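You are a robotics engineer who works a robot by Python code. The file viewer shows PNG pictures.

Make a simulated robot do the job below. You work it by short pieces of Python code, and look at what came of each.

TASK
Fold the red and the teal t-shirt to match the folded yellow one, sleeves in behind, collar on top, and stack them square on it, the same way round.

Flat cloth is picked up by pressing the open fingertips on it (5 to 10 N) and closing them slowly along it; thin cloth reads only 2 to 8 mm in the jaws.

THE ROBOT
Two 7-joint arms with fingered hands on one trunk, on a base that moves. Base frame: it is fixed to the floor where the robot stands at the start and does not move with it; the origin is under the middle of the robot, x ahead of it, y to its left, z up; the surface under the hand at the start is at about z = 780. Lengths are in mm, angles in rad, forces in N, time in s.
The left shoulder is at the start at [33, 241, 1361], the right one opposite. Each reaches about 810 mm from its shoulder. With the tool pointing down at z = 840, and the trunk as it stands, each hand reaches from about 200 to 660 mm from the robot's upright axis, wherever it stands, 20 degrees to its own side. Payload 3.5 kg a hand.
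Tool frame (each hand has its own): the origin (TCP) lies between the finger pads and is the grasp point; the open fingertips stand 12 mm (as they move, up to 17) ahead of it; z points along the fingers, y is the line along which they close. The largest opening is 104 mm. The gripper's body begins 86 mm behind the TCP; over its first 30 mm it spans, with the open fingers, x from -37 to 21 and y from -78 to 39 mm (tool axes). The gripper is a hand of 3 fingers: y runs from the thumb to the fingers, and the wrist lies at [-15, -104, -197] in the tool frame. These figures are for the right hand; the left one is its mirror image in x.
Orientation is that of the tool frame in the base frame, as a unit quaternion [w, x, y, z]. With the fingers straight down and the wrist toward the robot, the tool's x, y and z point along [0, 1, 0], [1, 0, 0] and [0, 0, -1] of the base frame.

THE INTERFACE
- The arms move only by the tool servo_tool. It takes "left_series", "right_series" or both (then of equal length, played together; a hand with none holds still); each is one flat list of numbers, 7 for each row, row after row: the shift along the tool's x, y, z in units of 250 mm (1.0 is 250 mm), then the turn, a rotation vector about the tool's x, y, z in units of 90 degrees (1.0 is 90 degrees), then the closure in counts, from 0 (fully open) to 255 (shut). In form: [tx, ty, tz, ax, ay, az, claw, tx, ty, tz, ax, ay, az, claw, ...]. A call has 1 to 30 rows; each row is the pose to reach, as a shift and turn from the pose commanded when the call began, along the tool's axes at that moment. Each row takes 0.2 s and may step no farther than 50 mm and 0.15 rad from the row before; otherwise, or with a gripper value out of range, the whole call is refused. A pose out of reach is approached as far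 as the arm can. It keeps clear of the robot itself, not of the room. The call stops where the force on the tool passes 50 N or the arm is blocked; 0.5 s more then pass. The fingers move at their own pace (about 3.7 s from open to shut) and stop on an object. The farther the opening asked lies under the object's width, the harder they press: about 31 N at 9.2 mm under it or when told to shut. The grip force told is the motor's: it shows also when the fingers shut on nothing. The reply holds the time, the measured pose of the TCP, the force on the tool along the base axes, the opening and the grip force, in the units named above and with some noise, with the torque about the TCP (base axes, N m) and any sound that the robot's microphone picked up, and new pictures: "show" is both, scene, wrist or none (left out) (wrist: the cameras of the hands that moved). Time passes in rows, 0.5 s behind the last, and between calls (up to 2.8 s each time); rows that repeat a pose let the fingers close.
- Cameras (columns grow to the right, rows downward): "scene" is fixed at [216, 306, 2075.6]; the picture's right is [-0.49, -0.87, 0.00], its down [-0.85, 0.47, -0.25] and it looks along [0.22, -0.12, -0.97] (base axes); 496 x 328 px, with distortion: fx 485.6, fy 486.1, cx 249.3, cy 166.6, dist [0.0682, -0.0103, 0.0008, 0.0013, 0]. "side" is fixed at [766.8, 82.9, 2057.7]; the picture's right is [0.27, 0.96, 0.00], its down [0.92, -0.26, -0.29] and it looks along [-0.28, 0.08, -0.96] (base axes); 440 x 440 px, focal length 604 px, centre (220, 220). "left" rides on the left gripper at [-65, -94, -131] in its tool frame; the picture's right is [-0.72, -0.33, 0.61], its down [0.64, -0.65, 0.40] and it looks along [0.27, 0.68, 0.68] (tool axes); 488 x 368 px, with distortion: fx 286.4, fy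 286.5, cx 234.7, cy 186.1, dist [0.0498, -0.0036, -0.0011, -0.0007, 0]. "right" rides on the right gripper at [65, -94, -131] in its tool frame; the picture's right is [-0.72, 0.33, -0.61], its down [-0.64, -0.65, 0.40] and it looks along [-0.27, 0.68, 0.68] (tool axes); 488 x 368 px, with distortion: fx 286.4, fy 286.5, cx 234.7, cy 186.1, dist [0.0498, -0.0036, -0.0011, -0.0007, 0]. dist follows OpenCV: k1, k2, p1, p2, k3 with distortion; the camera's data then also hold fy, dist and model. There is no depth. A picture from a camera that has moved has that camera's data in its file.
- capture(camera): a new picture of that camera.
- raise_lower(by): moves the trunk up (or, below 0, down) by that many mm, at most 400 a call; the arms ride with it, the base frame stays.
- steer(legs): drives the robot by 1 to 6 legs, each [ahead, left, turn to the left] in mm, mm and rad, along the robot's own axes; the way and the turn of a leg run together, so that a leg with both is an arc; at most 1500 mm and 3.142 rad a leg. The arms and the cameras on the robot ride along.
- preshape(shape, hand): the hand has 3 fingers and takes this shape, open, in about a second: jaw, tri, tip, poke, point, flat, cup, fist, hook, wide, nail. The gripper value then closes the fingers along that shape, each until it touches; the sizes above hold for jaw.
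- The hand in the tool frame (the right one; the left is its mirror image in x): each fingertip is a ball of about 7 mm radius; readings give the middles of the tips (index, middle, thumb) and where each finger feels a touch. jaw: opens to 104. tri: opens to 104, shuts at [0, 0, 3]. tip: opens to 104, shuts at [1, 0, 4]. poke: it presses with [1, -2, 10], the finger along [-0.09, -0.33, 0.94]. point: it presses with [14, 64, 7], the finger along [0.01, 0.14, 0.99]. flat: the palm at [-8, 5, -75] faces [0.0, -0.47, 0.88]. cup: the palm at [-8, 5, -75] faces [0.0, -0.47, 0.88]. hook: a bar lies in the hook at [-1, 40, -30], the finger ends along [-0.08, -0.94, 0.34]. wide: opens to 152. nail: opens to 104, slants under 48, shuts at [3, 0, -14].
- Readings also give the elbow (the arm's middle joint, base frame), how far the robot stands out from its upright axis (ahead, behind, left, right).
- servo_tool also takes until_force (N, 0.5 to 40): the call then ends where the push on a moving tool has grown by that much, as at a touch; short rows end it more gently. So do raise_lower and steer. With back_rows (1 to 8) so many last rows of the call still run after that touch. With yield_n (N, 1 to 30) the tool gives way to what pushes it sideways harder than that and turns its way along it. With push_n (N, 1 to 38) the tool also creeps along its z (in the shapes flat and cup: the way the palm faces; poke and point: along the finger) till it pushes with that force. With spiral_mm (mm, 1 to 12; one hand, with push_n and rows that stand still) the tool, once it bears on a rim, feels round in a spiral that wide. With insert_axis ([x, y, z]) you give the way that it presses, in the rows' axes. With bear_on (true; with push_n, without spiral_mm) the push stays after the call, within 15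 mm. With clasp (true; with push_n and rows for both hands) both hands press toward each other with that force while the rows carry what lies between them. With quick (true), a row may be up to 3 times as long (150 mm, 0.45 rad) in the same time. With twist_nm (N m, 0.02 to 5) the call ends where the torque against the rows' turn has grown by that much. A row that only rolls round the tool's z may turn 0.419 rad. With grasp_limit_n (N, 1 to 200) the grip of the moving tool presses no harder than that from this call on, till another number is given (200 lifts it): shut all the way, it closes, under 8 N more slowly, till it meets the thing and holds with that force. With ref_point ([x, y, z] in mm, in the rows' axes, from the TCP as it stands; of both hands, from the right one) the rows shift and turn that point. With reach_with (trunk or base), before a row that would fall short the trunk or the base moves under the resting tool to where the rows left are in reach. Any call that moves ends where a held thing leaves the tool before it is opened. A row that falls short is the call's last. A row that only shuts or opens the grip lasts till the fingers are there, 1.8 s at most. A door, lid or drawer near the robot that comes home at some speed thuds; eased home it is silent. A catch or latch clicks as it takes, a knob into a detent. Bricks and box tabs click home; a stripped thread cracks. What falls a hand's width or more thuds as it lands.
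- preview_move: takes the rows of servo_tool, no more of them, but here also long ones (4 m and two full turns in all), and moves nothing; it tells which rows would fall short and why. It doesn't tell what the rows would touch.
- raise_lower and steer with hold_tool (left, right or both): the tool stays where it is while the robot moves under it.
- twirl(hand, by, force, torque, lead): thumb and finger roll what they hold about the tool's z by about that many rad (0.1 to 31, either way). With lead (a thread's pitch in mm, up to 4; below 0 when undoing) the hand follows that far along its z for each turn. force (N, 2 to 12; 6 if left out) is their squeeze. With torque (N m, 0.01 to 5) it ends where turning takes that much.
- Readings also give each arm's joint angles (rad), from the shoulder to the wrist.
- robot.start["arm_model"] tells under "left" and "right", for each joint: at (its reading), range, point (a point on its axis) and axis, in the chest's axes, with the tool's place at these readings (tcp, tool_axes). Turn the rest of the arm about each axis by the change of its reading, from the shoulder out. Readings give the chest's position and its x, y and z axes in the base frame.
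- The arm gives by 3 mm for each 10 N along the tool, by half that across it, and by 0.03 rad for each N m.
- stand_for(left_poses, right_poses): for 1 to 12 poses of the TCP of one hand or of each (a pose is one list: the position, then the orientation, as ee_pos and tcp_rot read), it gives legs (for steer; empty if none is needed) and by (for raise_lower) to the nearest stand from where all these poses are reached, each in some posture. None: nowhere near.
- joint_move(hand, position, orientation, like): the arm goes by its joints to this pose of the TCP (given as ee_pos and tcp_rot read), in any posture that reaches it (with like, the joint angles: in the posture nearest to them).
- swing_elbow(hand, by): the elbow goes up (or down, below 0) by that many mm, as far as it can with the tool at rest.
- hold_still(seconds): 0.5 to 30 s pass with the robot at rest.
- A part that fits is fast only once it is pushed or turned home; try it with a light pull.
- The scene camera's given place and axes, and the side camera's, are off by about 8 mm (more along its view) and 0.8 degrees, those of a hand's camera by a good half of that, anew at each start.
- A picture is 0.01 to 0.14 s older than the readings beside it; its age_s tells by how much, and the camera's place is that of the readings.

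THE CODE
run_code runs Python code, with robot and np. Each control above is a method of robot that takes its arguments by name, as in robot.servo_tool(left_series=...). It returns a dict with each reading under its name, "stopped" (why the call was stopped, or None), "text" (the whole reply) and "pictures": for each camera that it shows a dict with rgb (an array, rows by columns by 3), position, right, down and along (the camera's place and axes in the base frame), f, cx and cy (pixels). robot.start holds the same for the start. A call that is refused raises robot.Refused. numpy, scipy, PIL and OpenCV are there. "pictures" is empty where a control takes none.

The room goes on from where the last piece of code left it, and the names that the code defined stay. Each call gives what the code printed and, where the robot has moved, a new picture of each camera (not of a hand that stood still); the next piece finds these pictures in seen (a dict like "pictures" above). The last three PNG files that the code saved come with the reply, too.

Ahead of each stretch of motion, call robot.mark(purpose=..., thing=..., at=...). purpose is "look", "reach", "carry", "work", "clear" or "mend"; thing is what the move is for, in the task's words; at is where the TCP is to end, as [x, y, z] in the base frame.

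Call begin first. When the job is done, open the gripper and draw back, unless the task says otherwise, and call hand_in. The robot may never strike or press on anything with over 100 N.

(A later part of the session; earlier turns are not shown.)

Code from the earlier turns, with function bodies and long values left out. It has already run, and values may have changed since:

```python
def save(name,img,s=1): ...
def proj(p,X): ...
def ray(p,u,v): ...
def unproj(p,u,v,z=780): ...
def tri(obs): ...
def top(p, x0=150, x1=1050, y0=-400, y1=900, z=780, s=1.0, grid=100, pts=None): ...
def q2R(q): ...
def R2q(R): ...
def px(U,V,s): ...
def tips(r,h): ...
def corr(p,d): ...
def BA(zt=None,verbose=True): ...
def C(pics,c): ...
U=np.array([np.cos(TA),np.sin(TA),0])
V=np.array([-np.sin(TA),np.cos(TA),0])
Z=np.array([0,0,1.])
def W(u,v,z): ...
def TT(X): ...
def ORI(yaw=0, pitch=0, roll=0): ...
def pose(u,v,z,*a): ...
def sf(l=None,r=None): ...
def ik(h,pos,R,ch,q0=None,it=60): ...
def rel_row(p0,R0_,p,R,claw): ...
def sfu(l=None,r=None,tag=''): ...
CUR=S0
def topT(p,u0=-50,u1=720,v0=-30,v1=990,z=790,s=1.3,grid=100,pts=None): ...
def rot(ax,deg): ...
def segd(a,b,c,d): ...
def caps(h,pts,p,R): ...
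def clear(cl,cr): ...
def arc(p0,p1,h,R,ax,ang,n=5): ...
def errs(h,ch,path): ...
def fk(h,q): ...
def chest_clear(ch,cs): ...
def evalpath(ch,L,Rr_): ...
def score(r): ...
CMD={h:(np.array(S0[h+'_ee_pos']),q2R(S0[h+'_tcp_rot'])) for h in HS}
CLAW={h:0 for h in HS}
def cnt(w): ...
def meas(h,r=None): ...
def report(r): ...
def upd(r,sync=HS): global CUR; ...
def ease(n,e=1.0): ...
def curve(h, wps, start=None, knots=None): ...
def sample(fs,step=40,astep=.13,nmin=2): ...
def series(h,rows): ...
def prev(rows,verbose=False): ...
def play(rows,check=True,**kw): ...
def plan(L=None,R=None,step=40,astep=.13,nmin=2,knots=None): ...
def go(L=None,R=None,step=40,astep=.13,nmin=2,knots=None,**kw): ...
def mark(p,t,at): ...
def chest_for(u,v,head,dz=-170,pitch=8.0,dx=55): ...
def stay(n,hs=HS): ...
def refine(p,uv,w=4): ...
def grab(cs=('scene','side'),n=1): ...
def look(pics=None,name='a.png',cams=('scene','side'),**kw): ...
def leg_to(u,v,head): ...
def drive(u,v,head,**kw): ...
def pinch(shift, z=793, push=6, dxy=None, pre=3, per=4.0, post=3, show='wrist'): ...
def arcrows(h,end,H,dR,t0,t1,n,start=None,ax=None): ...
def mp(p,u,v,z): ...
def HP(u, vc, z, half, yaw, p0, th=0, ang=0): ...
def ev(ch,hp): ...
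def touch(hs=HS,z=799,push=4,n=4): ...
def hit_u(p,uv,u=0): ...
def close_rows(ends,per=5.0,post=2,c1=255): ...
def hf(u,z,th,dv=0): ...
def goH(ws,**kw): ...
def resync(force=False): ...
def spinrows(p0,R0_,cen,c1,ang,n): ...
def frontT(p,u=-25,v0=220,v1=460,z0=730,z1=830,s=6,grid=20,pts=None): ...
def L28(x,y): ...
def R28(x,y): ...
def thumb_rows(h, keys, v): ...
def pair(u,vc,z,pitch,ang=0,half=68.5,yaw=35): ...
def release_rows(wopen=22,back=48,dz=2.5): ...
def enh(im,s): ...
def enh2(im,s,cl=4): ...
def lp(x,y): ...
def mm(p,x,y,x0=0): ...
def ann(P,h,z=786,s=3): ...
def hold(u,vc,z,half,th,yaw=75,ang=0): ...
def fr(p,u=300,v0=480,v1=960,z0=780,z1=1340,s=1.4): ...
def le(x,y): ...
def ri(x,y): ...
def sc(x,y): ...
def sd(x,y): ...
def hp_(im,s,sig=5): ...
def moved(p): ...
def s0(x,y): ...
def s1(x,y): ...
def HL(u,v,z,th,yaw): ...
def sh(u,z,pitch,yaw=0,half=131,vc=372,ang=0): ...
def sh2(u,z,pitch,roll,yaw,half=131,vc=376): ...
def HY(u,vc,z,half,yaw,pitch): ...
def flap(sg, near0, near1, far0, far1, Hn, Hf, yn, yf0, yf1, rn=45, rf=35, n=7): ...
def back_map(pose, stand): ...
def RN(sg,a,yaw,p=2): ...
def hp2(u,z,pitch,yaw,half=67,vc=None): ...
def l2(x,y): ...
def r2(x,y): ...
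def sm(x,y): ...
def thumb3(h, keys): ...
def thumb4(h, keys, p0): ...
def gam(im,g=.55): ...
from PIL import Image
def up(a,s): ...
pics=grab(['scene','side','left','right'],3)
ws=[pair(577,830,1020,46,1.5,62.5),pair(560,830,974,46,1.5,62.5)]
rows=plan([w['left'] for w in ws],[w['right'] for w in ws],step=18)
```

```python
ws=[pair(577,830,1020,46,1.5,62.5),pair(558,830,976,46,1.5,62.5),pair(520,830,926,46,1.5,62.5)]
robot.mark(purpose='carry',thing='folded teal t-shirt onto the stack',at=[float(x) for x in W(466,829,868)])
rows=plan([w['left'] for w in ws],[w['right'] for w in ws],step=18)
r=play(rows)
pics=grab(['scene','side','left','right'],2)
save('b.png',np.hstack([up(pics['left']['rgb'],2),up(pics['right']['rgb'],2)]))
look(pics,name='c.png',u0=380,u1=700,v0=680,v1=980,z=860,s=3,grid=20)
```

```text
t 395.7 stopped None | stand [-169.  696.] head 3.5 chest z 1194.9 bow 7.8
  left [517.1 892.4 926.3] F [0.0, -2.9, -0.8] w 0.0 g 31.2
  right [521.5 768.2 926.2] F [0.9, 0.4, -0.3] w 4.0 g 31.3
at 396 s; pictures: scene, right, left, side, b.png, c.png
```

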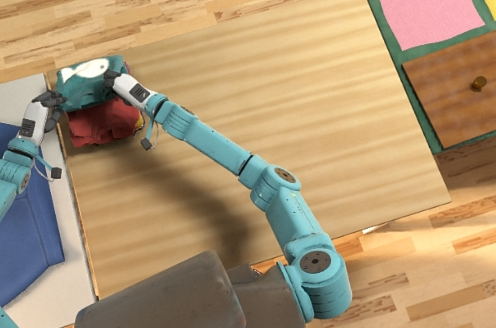

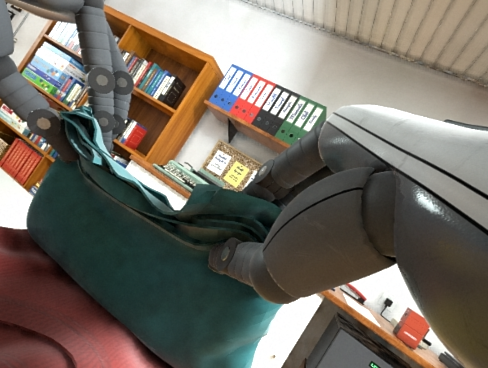

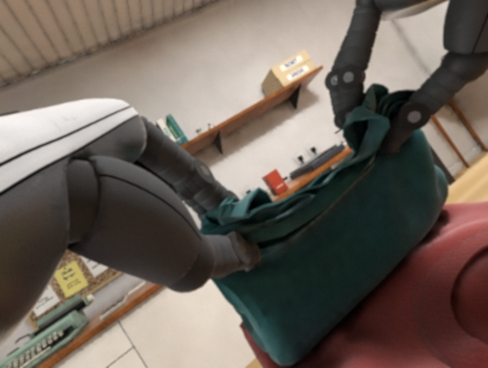

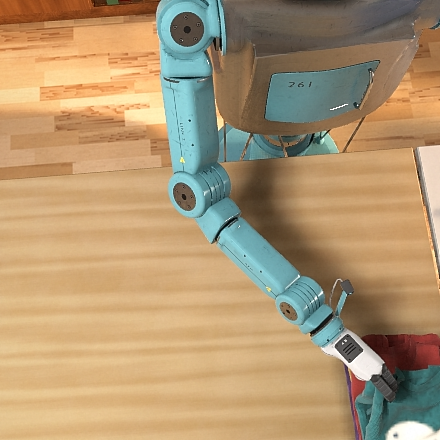

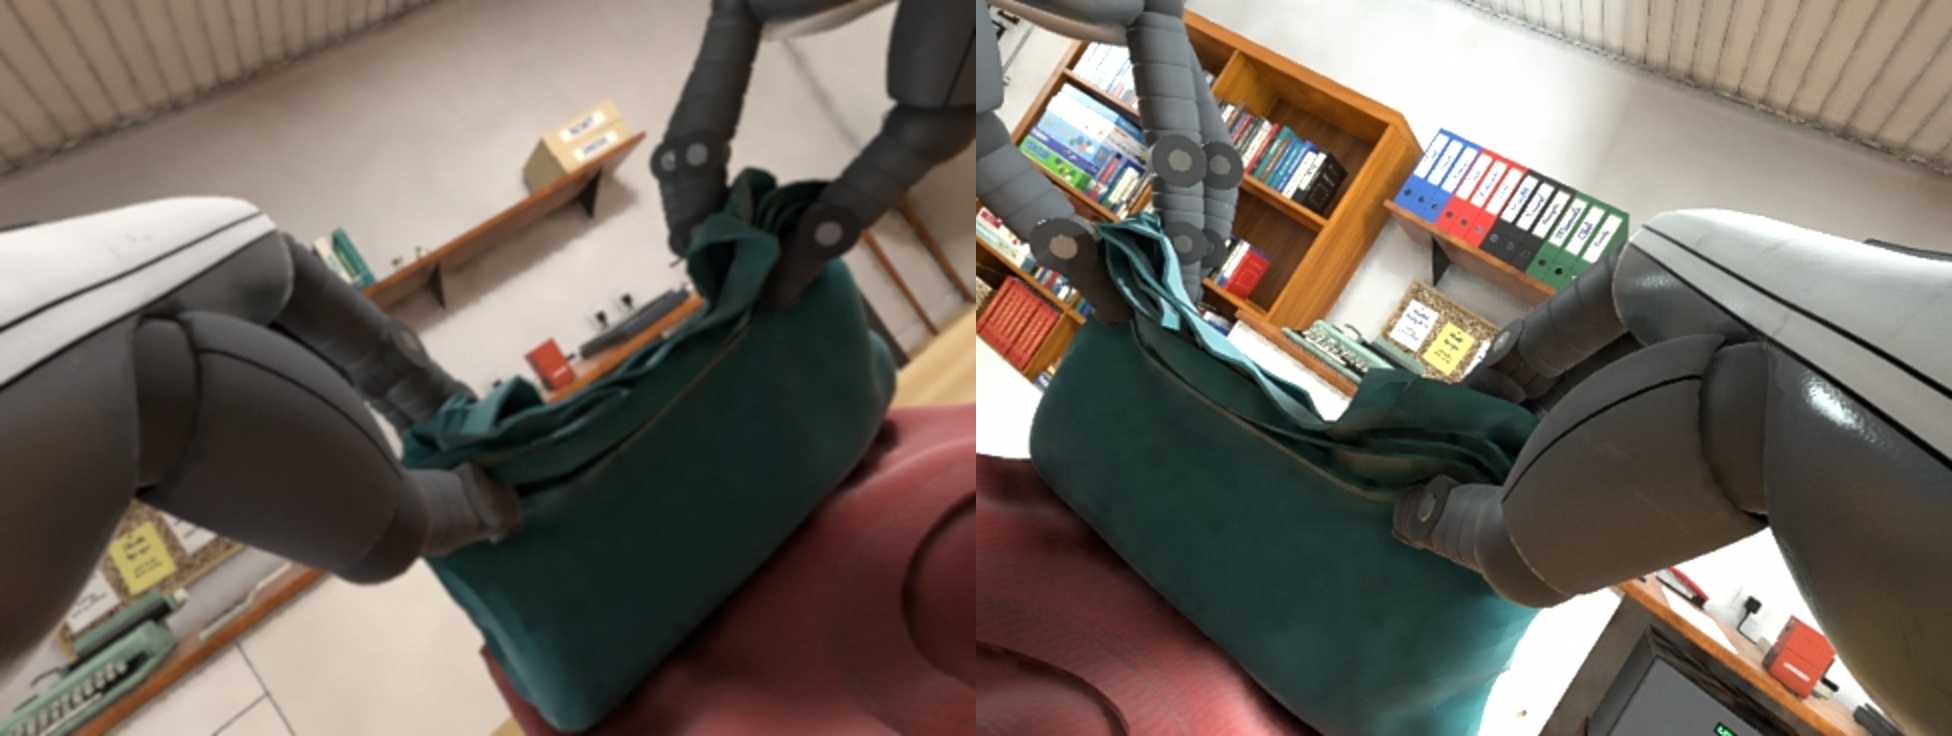

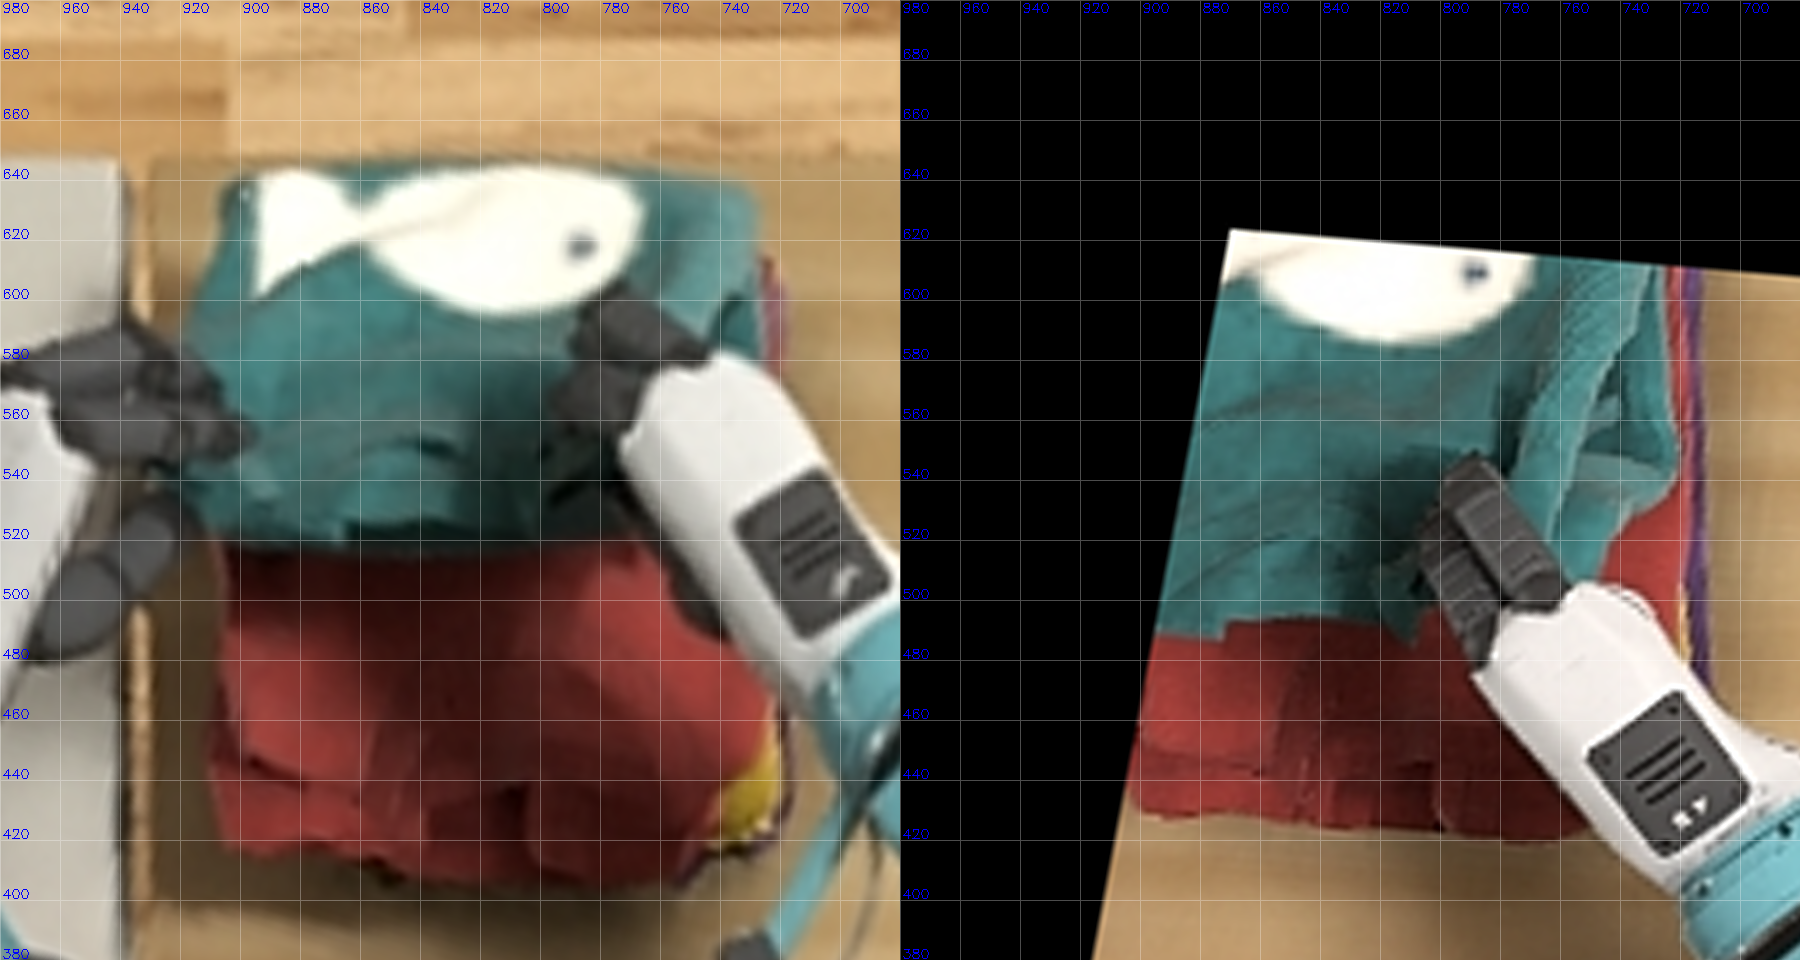

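```python
ws=[pair(488,830,893,47,1.5,62.5),pair(466,830,874,48,1.5,62.5)]
rows=plan([w['left'] for w in ws],[w['right'] for w in ws],step=14)
r=play(rows)
pics=grab(['scene','side','left','right'],2)
save('b.png',np.hstack([up(pics['left']['rgb'],2),up(pics['right']['rgb'],2)]))
look(pics,name='c.png',u0=380,u1=700,v0=680,v1=980,z=868,s=3,grid=20)
print(TT(tips(CUR,'left')).round(),TT(tips(CUR,'right')).round())
```

```text
t 397.7 stopped None | stand [-169.  696.] head 3.5 chest z 1194.9 bow 7.8
  left [463.3 892.5 874.3] F [-0.5, -2.9, -0.7] w 0.0 g 30.8
  right [467.6 768.1 874.4] F [1.1, 0.8, -0.2] w 4.0 g 30.9
[[466. 473. 458.]
 [884. 894. 894.]
 [781. 517. 863.]] [[471. 481. 463.]
 [778. 766. 766.]
 [761. 391. 866.]]
at 398 s; pictures: scene, right, left, side, b.png, c.png
```

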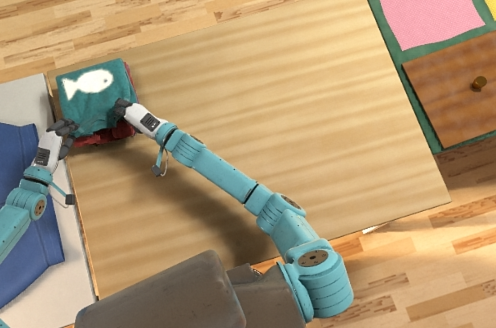

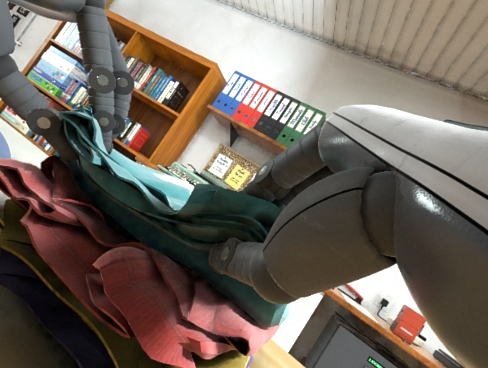

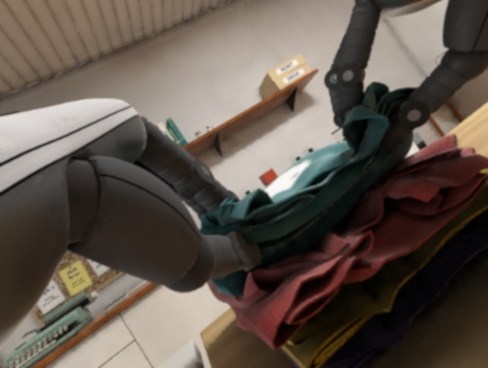

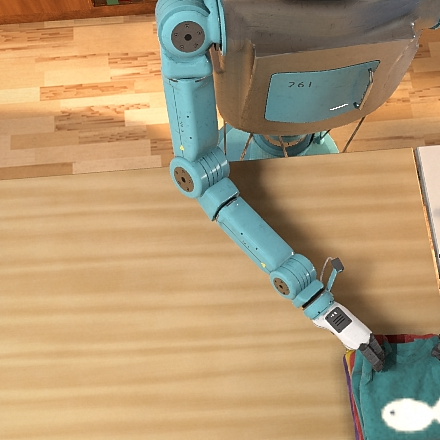

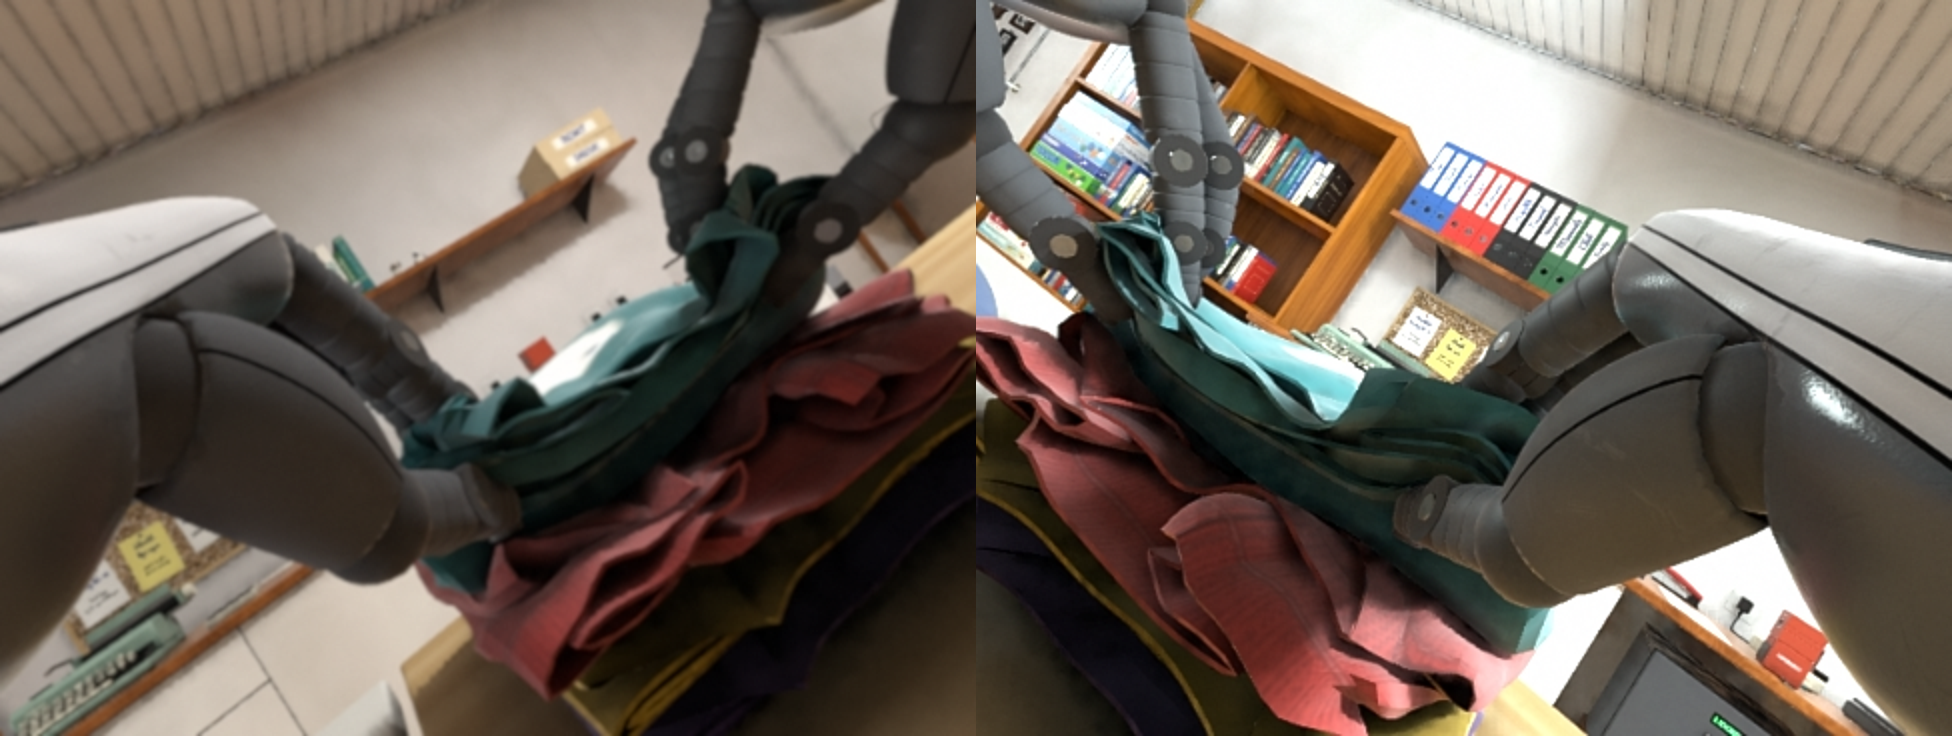

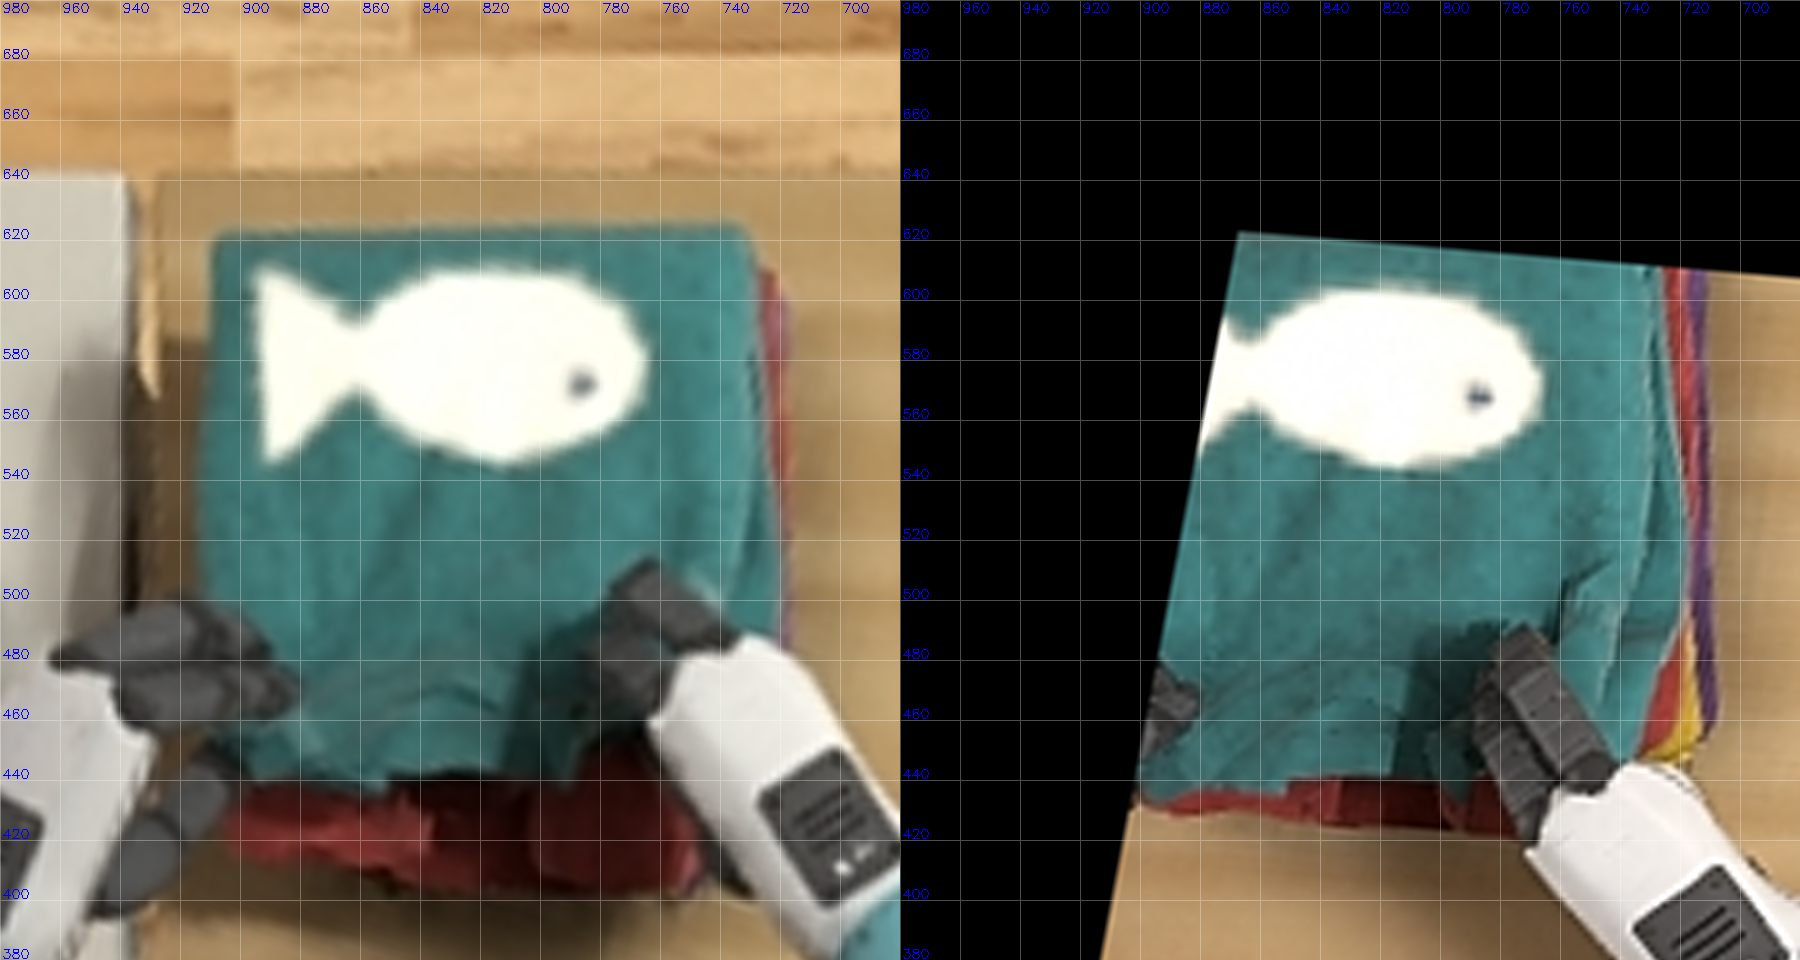

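```python
def release2(wopen=52,back=58,dz=-3):
    rows={}
    for h,sg in(('left',1),('right',-1)):
        p,R=CMD[h]; t0=p+R@np.array([0,-9.5,3]); d=(-.74*U+sg*.67*V); out=[]
        n=10
        for i in range(1,n+1):
            w=min(wopen,wopen*i/(n-1)); wl=np.clip(wopen*(i-.3)/(n-1),0,wopen)
            out.append((t0+Z*dz*min(1,i/5)-R@np.array([0,-max(wl/2+7,9.5),3]),R,cnt(w)))
        for s in ease(9):
            out.append((t0+Z*dz+d*back*s+Z*5*s*s-R@np.array([0,-(wopen/2+7),3]),R,cnt(wopen)))
        rows[h]=out
    return rows
rows=release2()
for h in rows: print([TT(r[0]).round().tolist() for r in rows[h]][::2])
robot.mark(purpose='clear',thing='folded teal t-shirt on the stack',at=[float(x) for x in rows['right'][-1][0]])
r=play(rows)
pics=grab(['scene','side','left','right'],2)
save('b.png',np.hstack([up(pics['left']['rgb'],2),up(pics['right']['rgb'],2)]))
look(pics,name='c.png',u0=380,u1=700,v0=680,v1=980,z=868,s=3,grid=20)
print(TT(tips(CUR,'left').T).round() if False else [TT(t).round().tolist() for h in ('left','right') for t in tips(CUR,h)])
```

```text
[[464.0, 892.0, 873.0], [467.0, 891.0, 876.0], [471.0, 889.0, 879.0], [474.0, 888.0, 884.0], [478.0, 886.0, 888.0], [477.0, 887.0, 889.0], [467.0, 897.0, 889.0], [453.0, 909.0, 891.0], [441.0, 920.0, 893.0], [435.0, 925.0, 894.0]]
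[[468.0, 768.0, 873.0], [471.0, 769.0, 876.0], [474.0, 771.0, 879.0], [477.0, 773.0, 884.0], [481.0, 774.0, 888.0], [480.0, 773.0, 889.0], [470.0, 764.0, 889.0], [456.0, 752.0, 891.0], [443.0, 741.0, 893.0], [438.0, 736.0, 894.0]]
t 402.4 stopped None | stand [-169.  696.] head 3.5 chest z 1194.4 bow 7.9
  left [434.1 924.5 894.3] F [-0.4, -1.6, -0.9] w 50.4 g 0.0
  right [437.8 736.2 894.1] F [0.9, -0.2, -0.3] w 50.8 g 0.1
[[452.0, 909.0, 917.0], [462.0, 923.0, 916.0], [416.0, 932.0, 867.0], [456.0, 753.0, 917.0], [465.0, 739.0, 915.0], [420.0, 727.0, 866.0]]
at 403 s; pictures: scene, right, left, side, b.png, c.png
```

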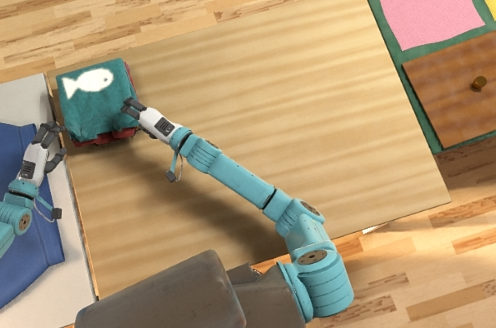

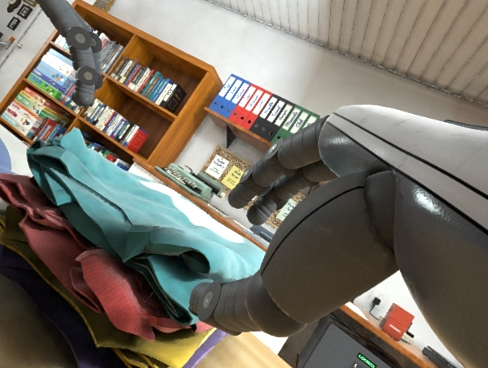

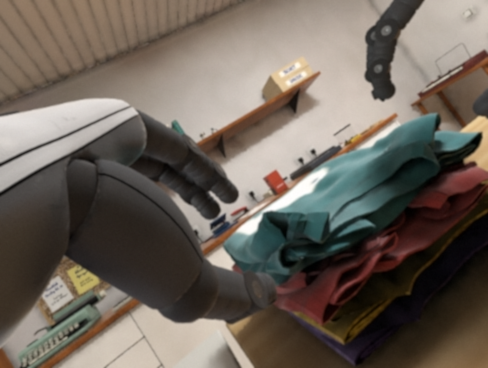

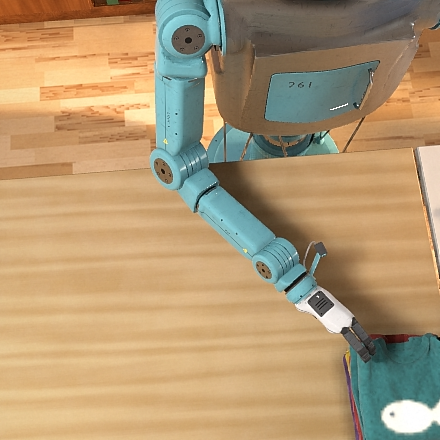

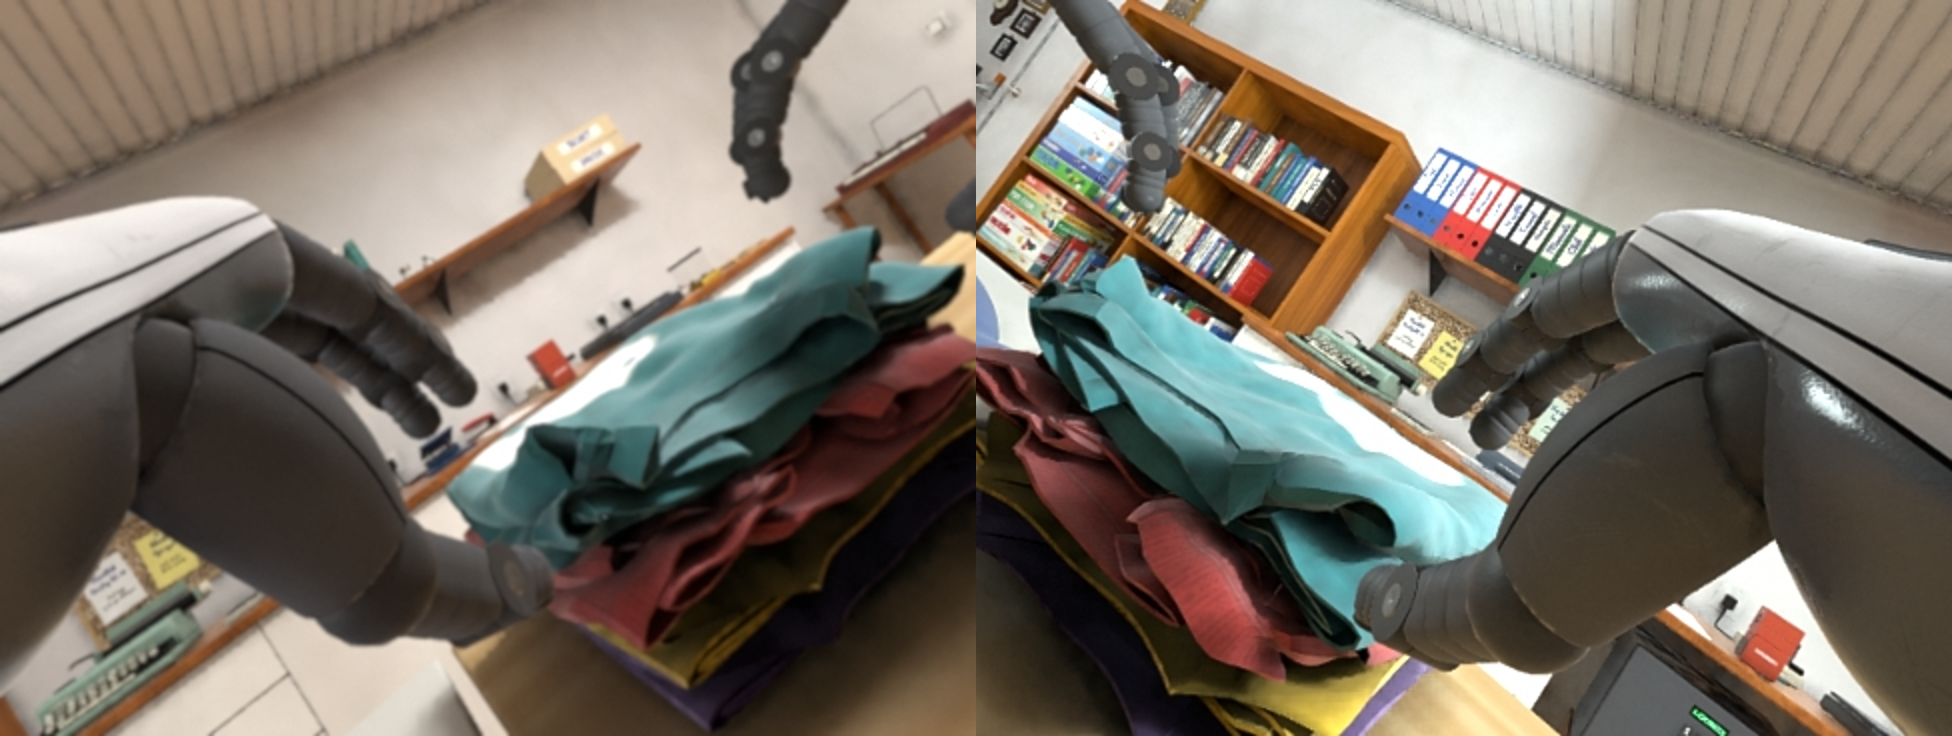

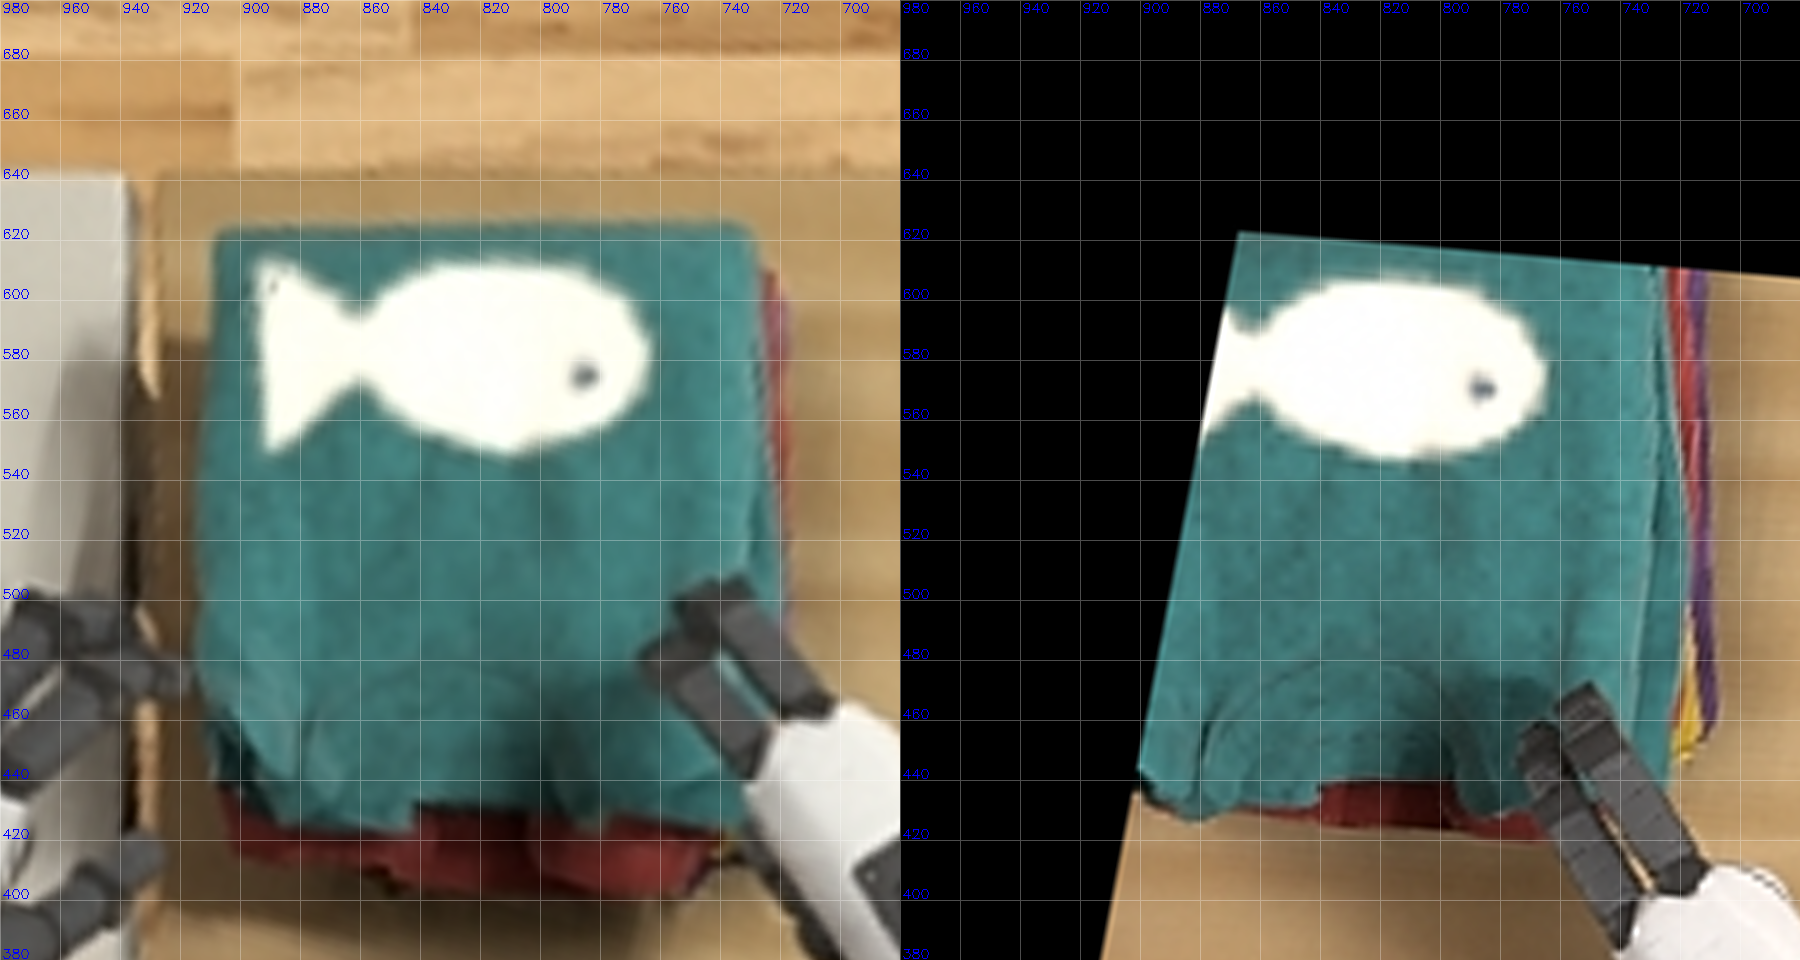

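```python
pics=grab(['scene','side','left','right'],4)
cl,cr,cs,cd=[C(pics,c) for c in ('left','right','scene','side')]
save('a.png',up(gam(pics['left']['rgb'],.7)[90:368,200:488] if True else 0,4))
save('b.png',up(gam(pics['right']['rgb'],.8)[100:368,0:300],4))
save('c.png',np.hstack([up(pics['scene']['rgb'][45:165,40:160],7),up(pics['side']['rgb'][320:440,320:440],7)]))
```

```text
at 403 s; pictures: a.png, b.png, c.png
```

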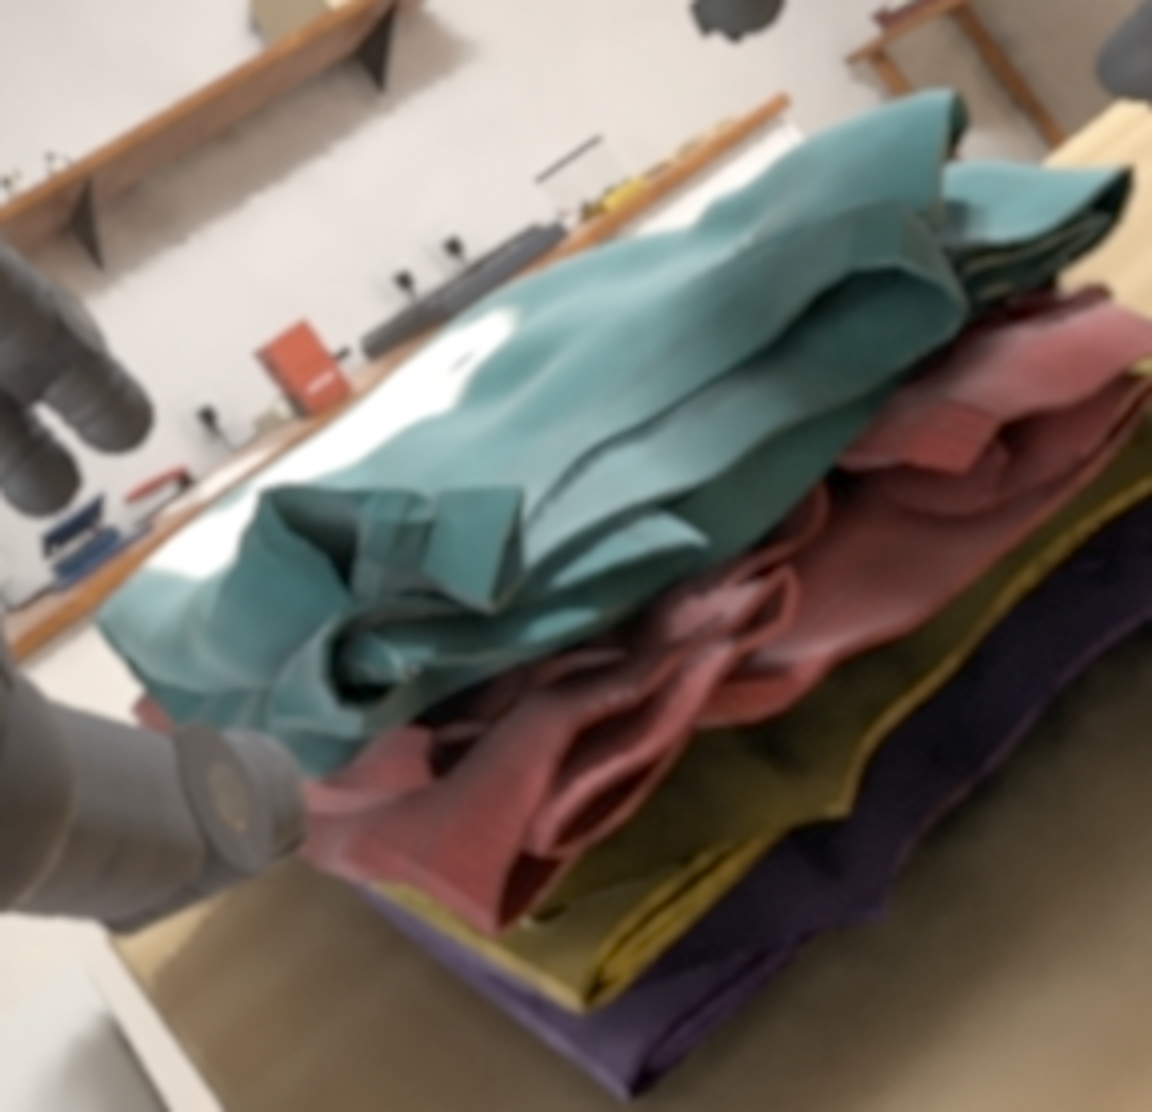

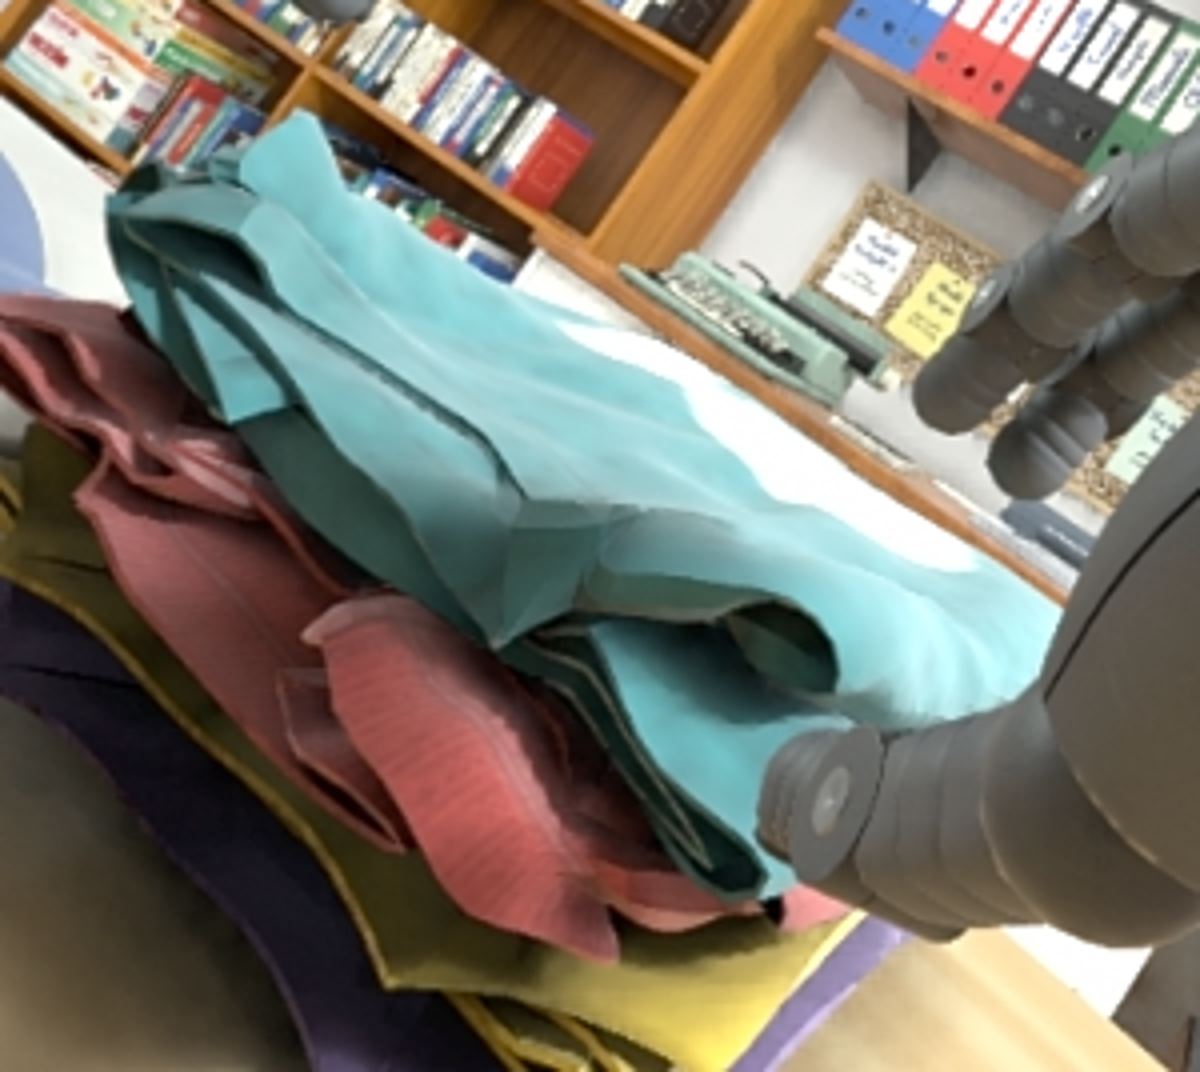

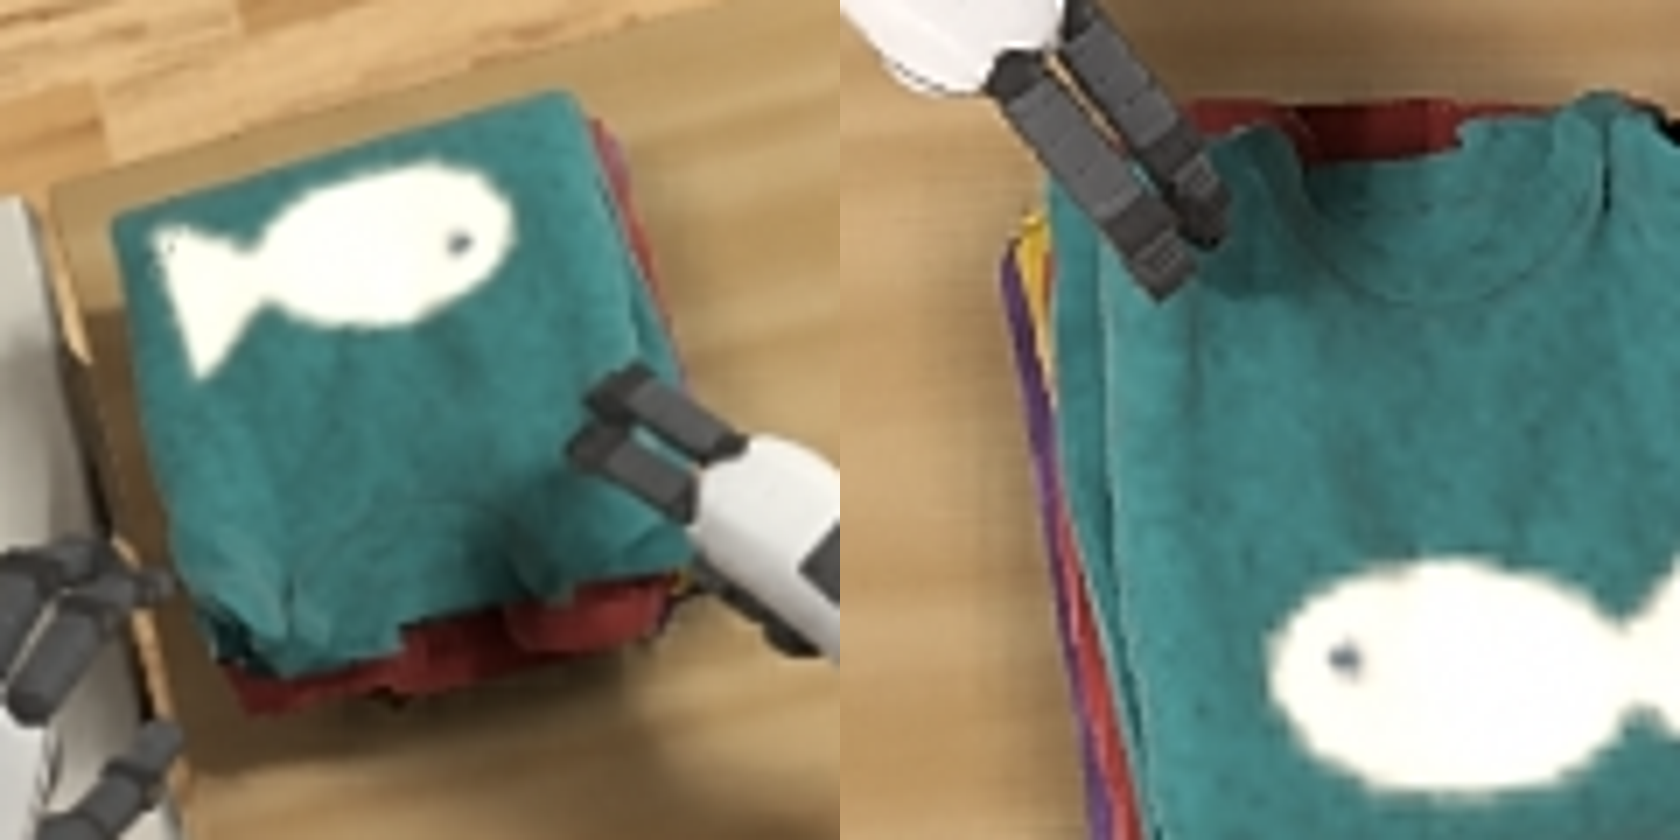

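```python
for nm,l,rr in (('left peak',(200+275/4,90+495/4),(305/4,100+115/4)),('teal R hem corner',(200+1128/4,90+180/4),(762/4,100+885/4)),('collar tip R',(200+965/4,90+315/4),(497/4,100+643/4))):
    X,e=tri([(cl,*l),(cr,*rr)]); print(nm,TT(X).round(),e)
X,e=tri([(cs,40+459/7-.43,45+242/7-.43),(cd,320+(1345-840)/7-.43,320+658/7-.43)]); print('eye',TT(X).round(),e)
L=[(W(385,938,935),CMD['left'][1],cnt(75)),(W(310,940,1010),CMD['left'][1],0.)]
Rr=[(W(388,712,935),CMD['right'][1],cnt(75)),(W(310,680,1010),CMD['right'][1],0.)]
rows=plan(L,Rr,step=26)
print(len(rows['left']),prev(rows,True))
robot.mark(purpose='clear',thing='finished stack of t-shirts',at=[float(x) for x in rows['right'][-1][0]])
r=play(rows)
pics=grab(['scene','side','left','right'],3)
save('b.png',np.hstack([up(gam(pics['left']['rgb'],.8),2),up(pics['right']['rgb'],2)]))
look(pics,name='c.png',u0=380,u1=700,v0=680,v1=980,z=868,s=3,grid=20)
```

```text
left peak [450. 895. 891.] [array([0.4, 0.5]), array([ 0.4, -0.4])]
teal R hem corner [432. 729. 848.] [array([2. , 1.1]), array([ 1.8, -2.4])]
collar tip R [429. 781. 849.] [array([1.7, 1.1]), array([ 1.6, -1.7])]
eye [570. 783. 879.] [array([-0., -0.]), array([-0.,  0.])]
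PREVIEW every row is in reach
left fingertips at the last pose, as now bent (base frame): [[657.0, 572.0, 1033.0], [670.0, 584.0, 1032.0], [627.0, 601.0, 983.0]]
right fingertips at the last pose, as now bent (base frame): [[616.0, 348.0, 1033.0], [623.0, 333.0, 1031.0], [576.0, 329.0, 982.0]]
10 True
t 405.7 stopped None | stand [-169.  696.] head 3.5 chest z 1194.4 bow 7.9
  left [ 308.8  939.9 1010.3] F [0.2, -1.1, -1.4] w 101.9 g 0.1
  right [ 309.5  679.7 1010. ] F [0.7, -0.5, -0.4] w 104.0 g 0.0
at 406 s; pictures: scene, right, left, side, b.png, c.png
```

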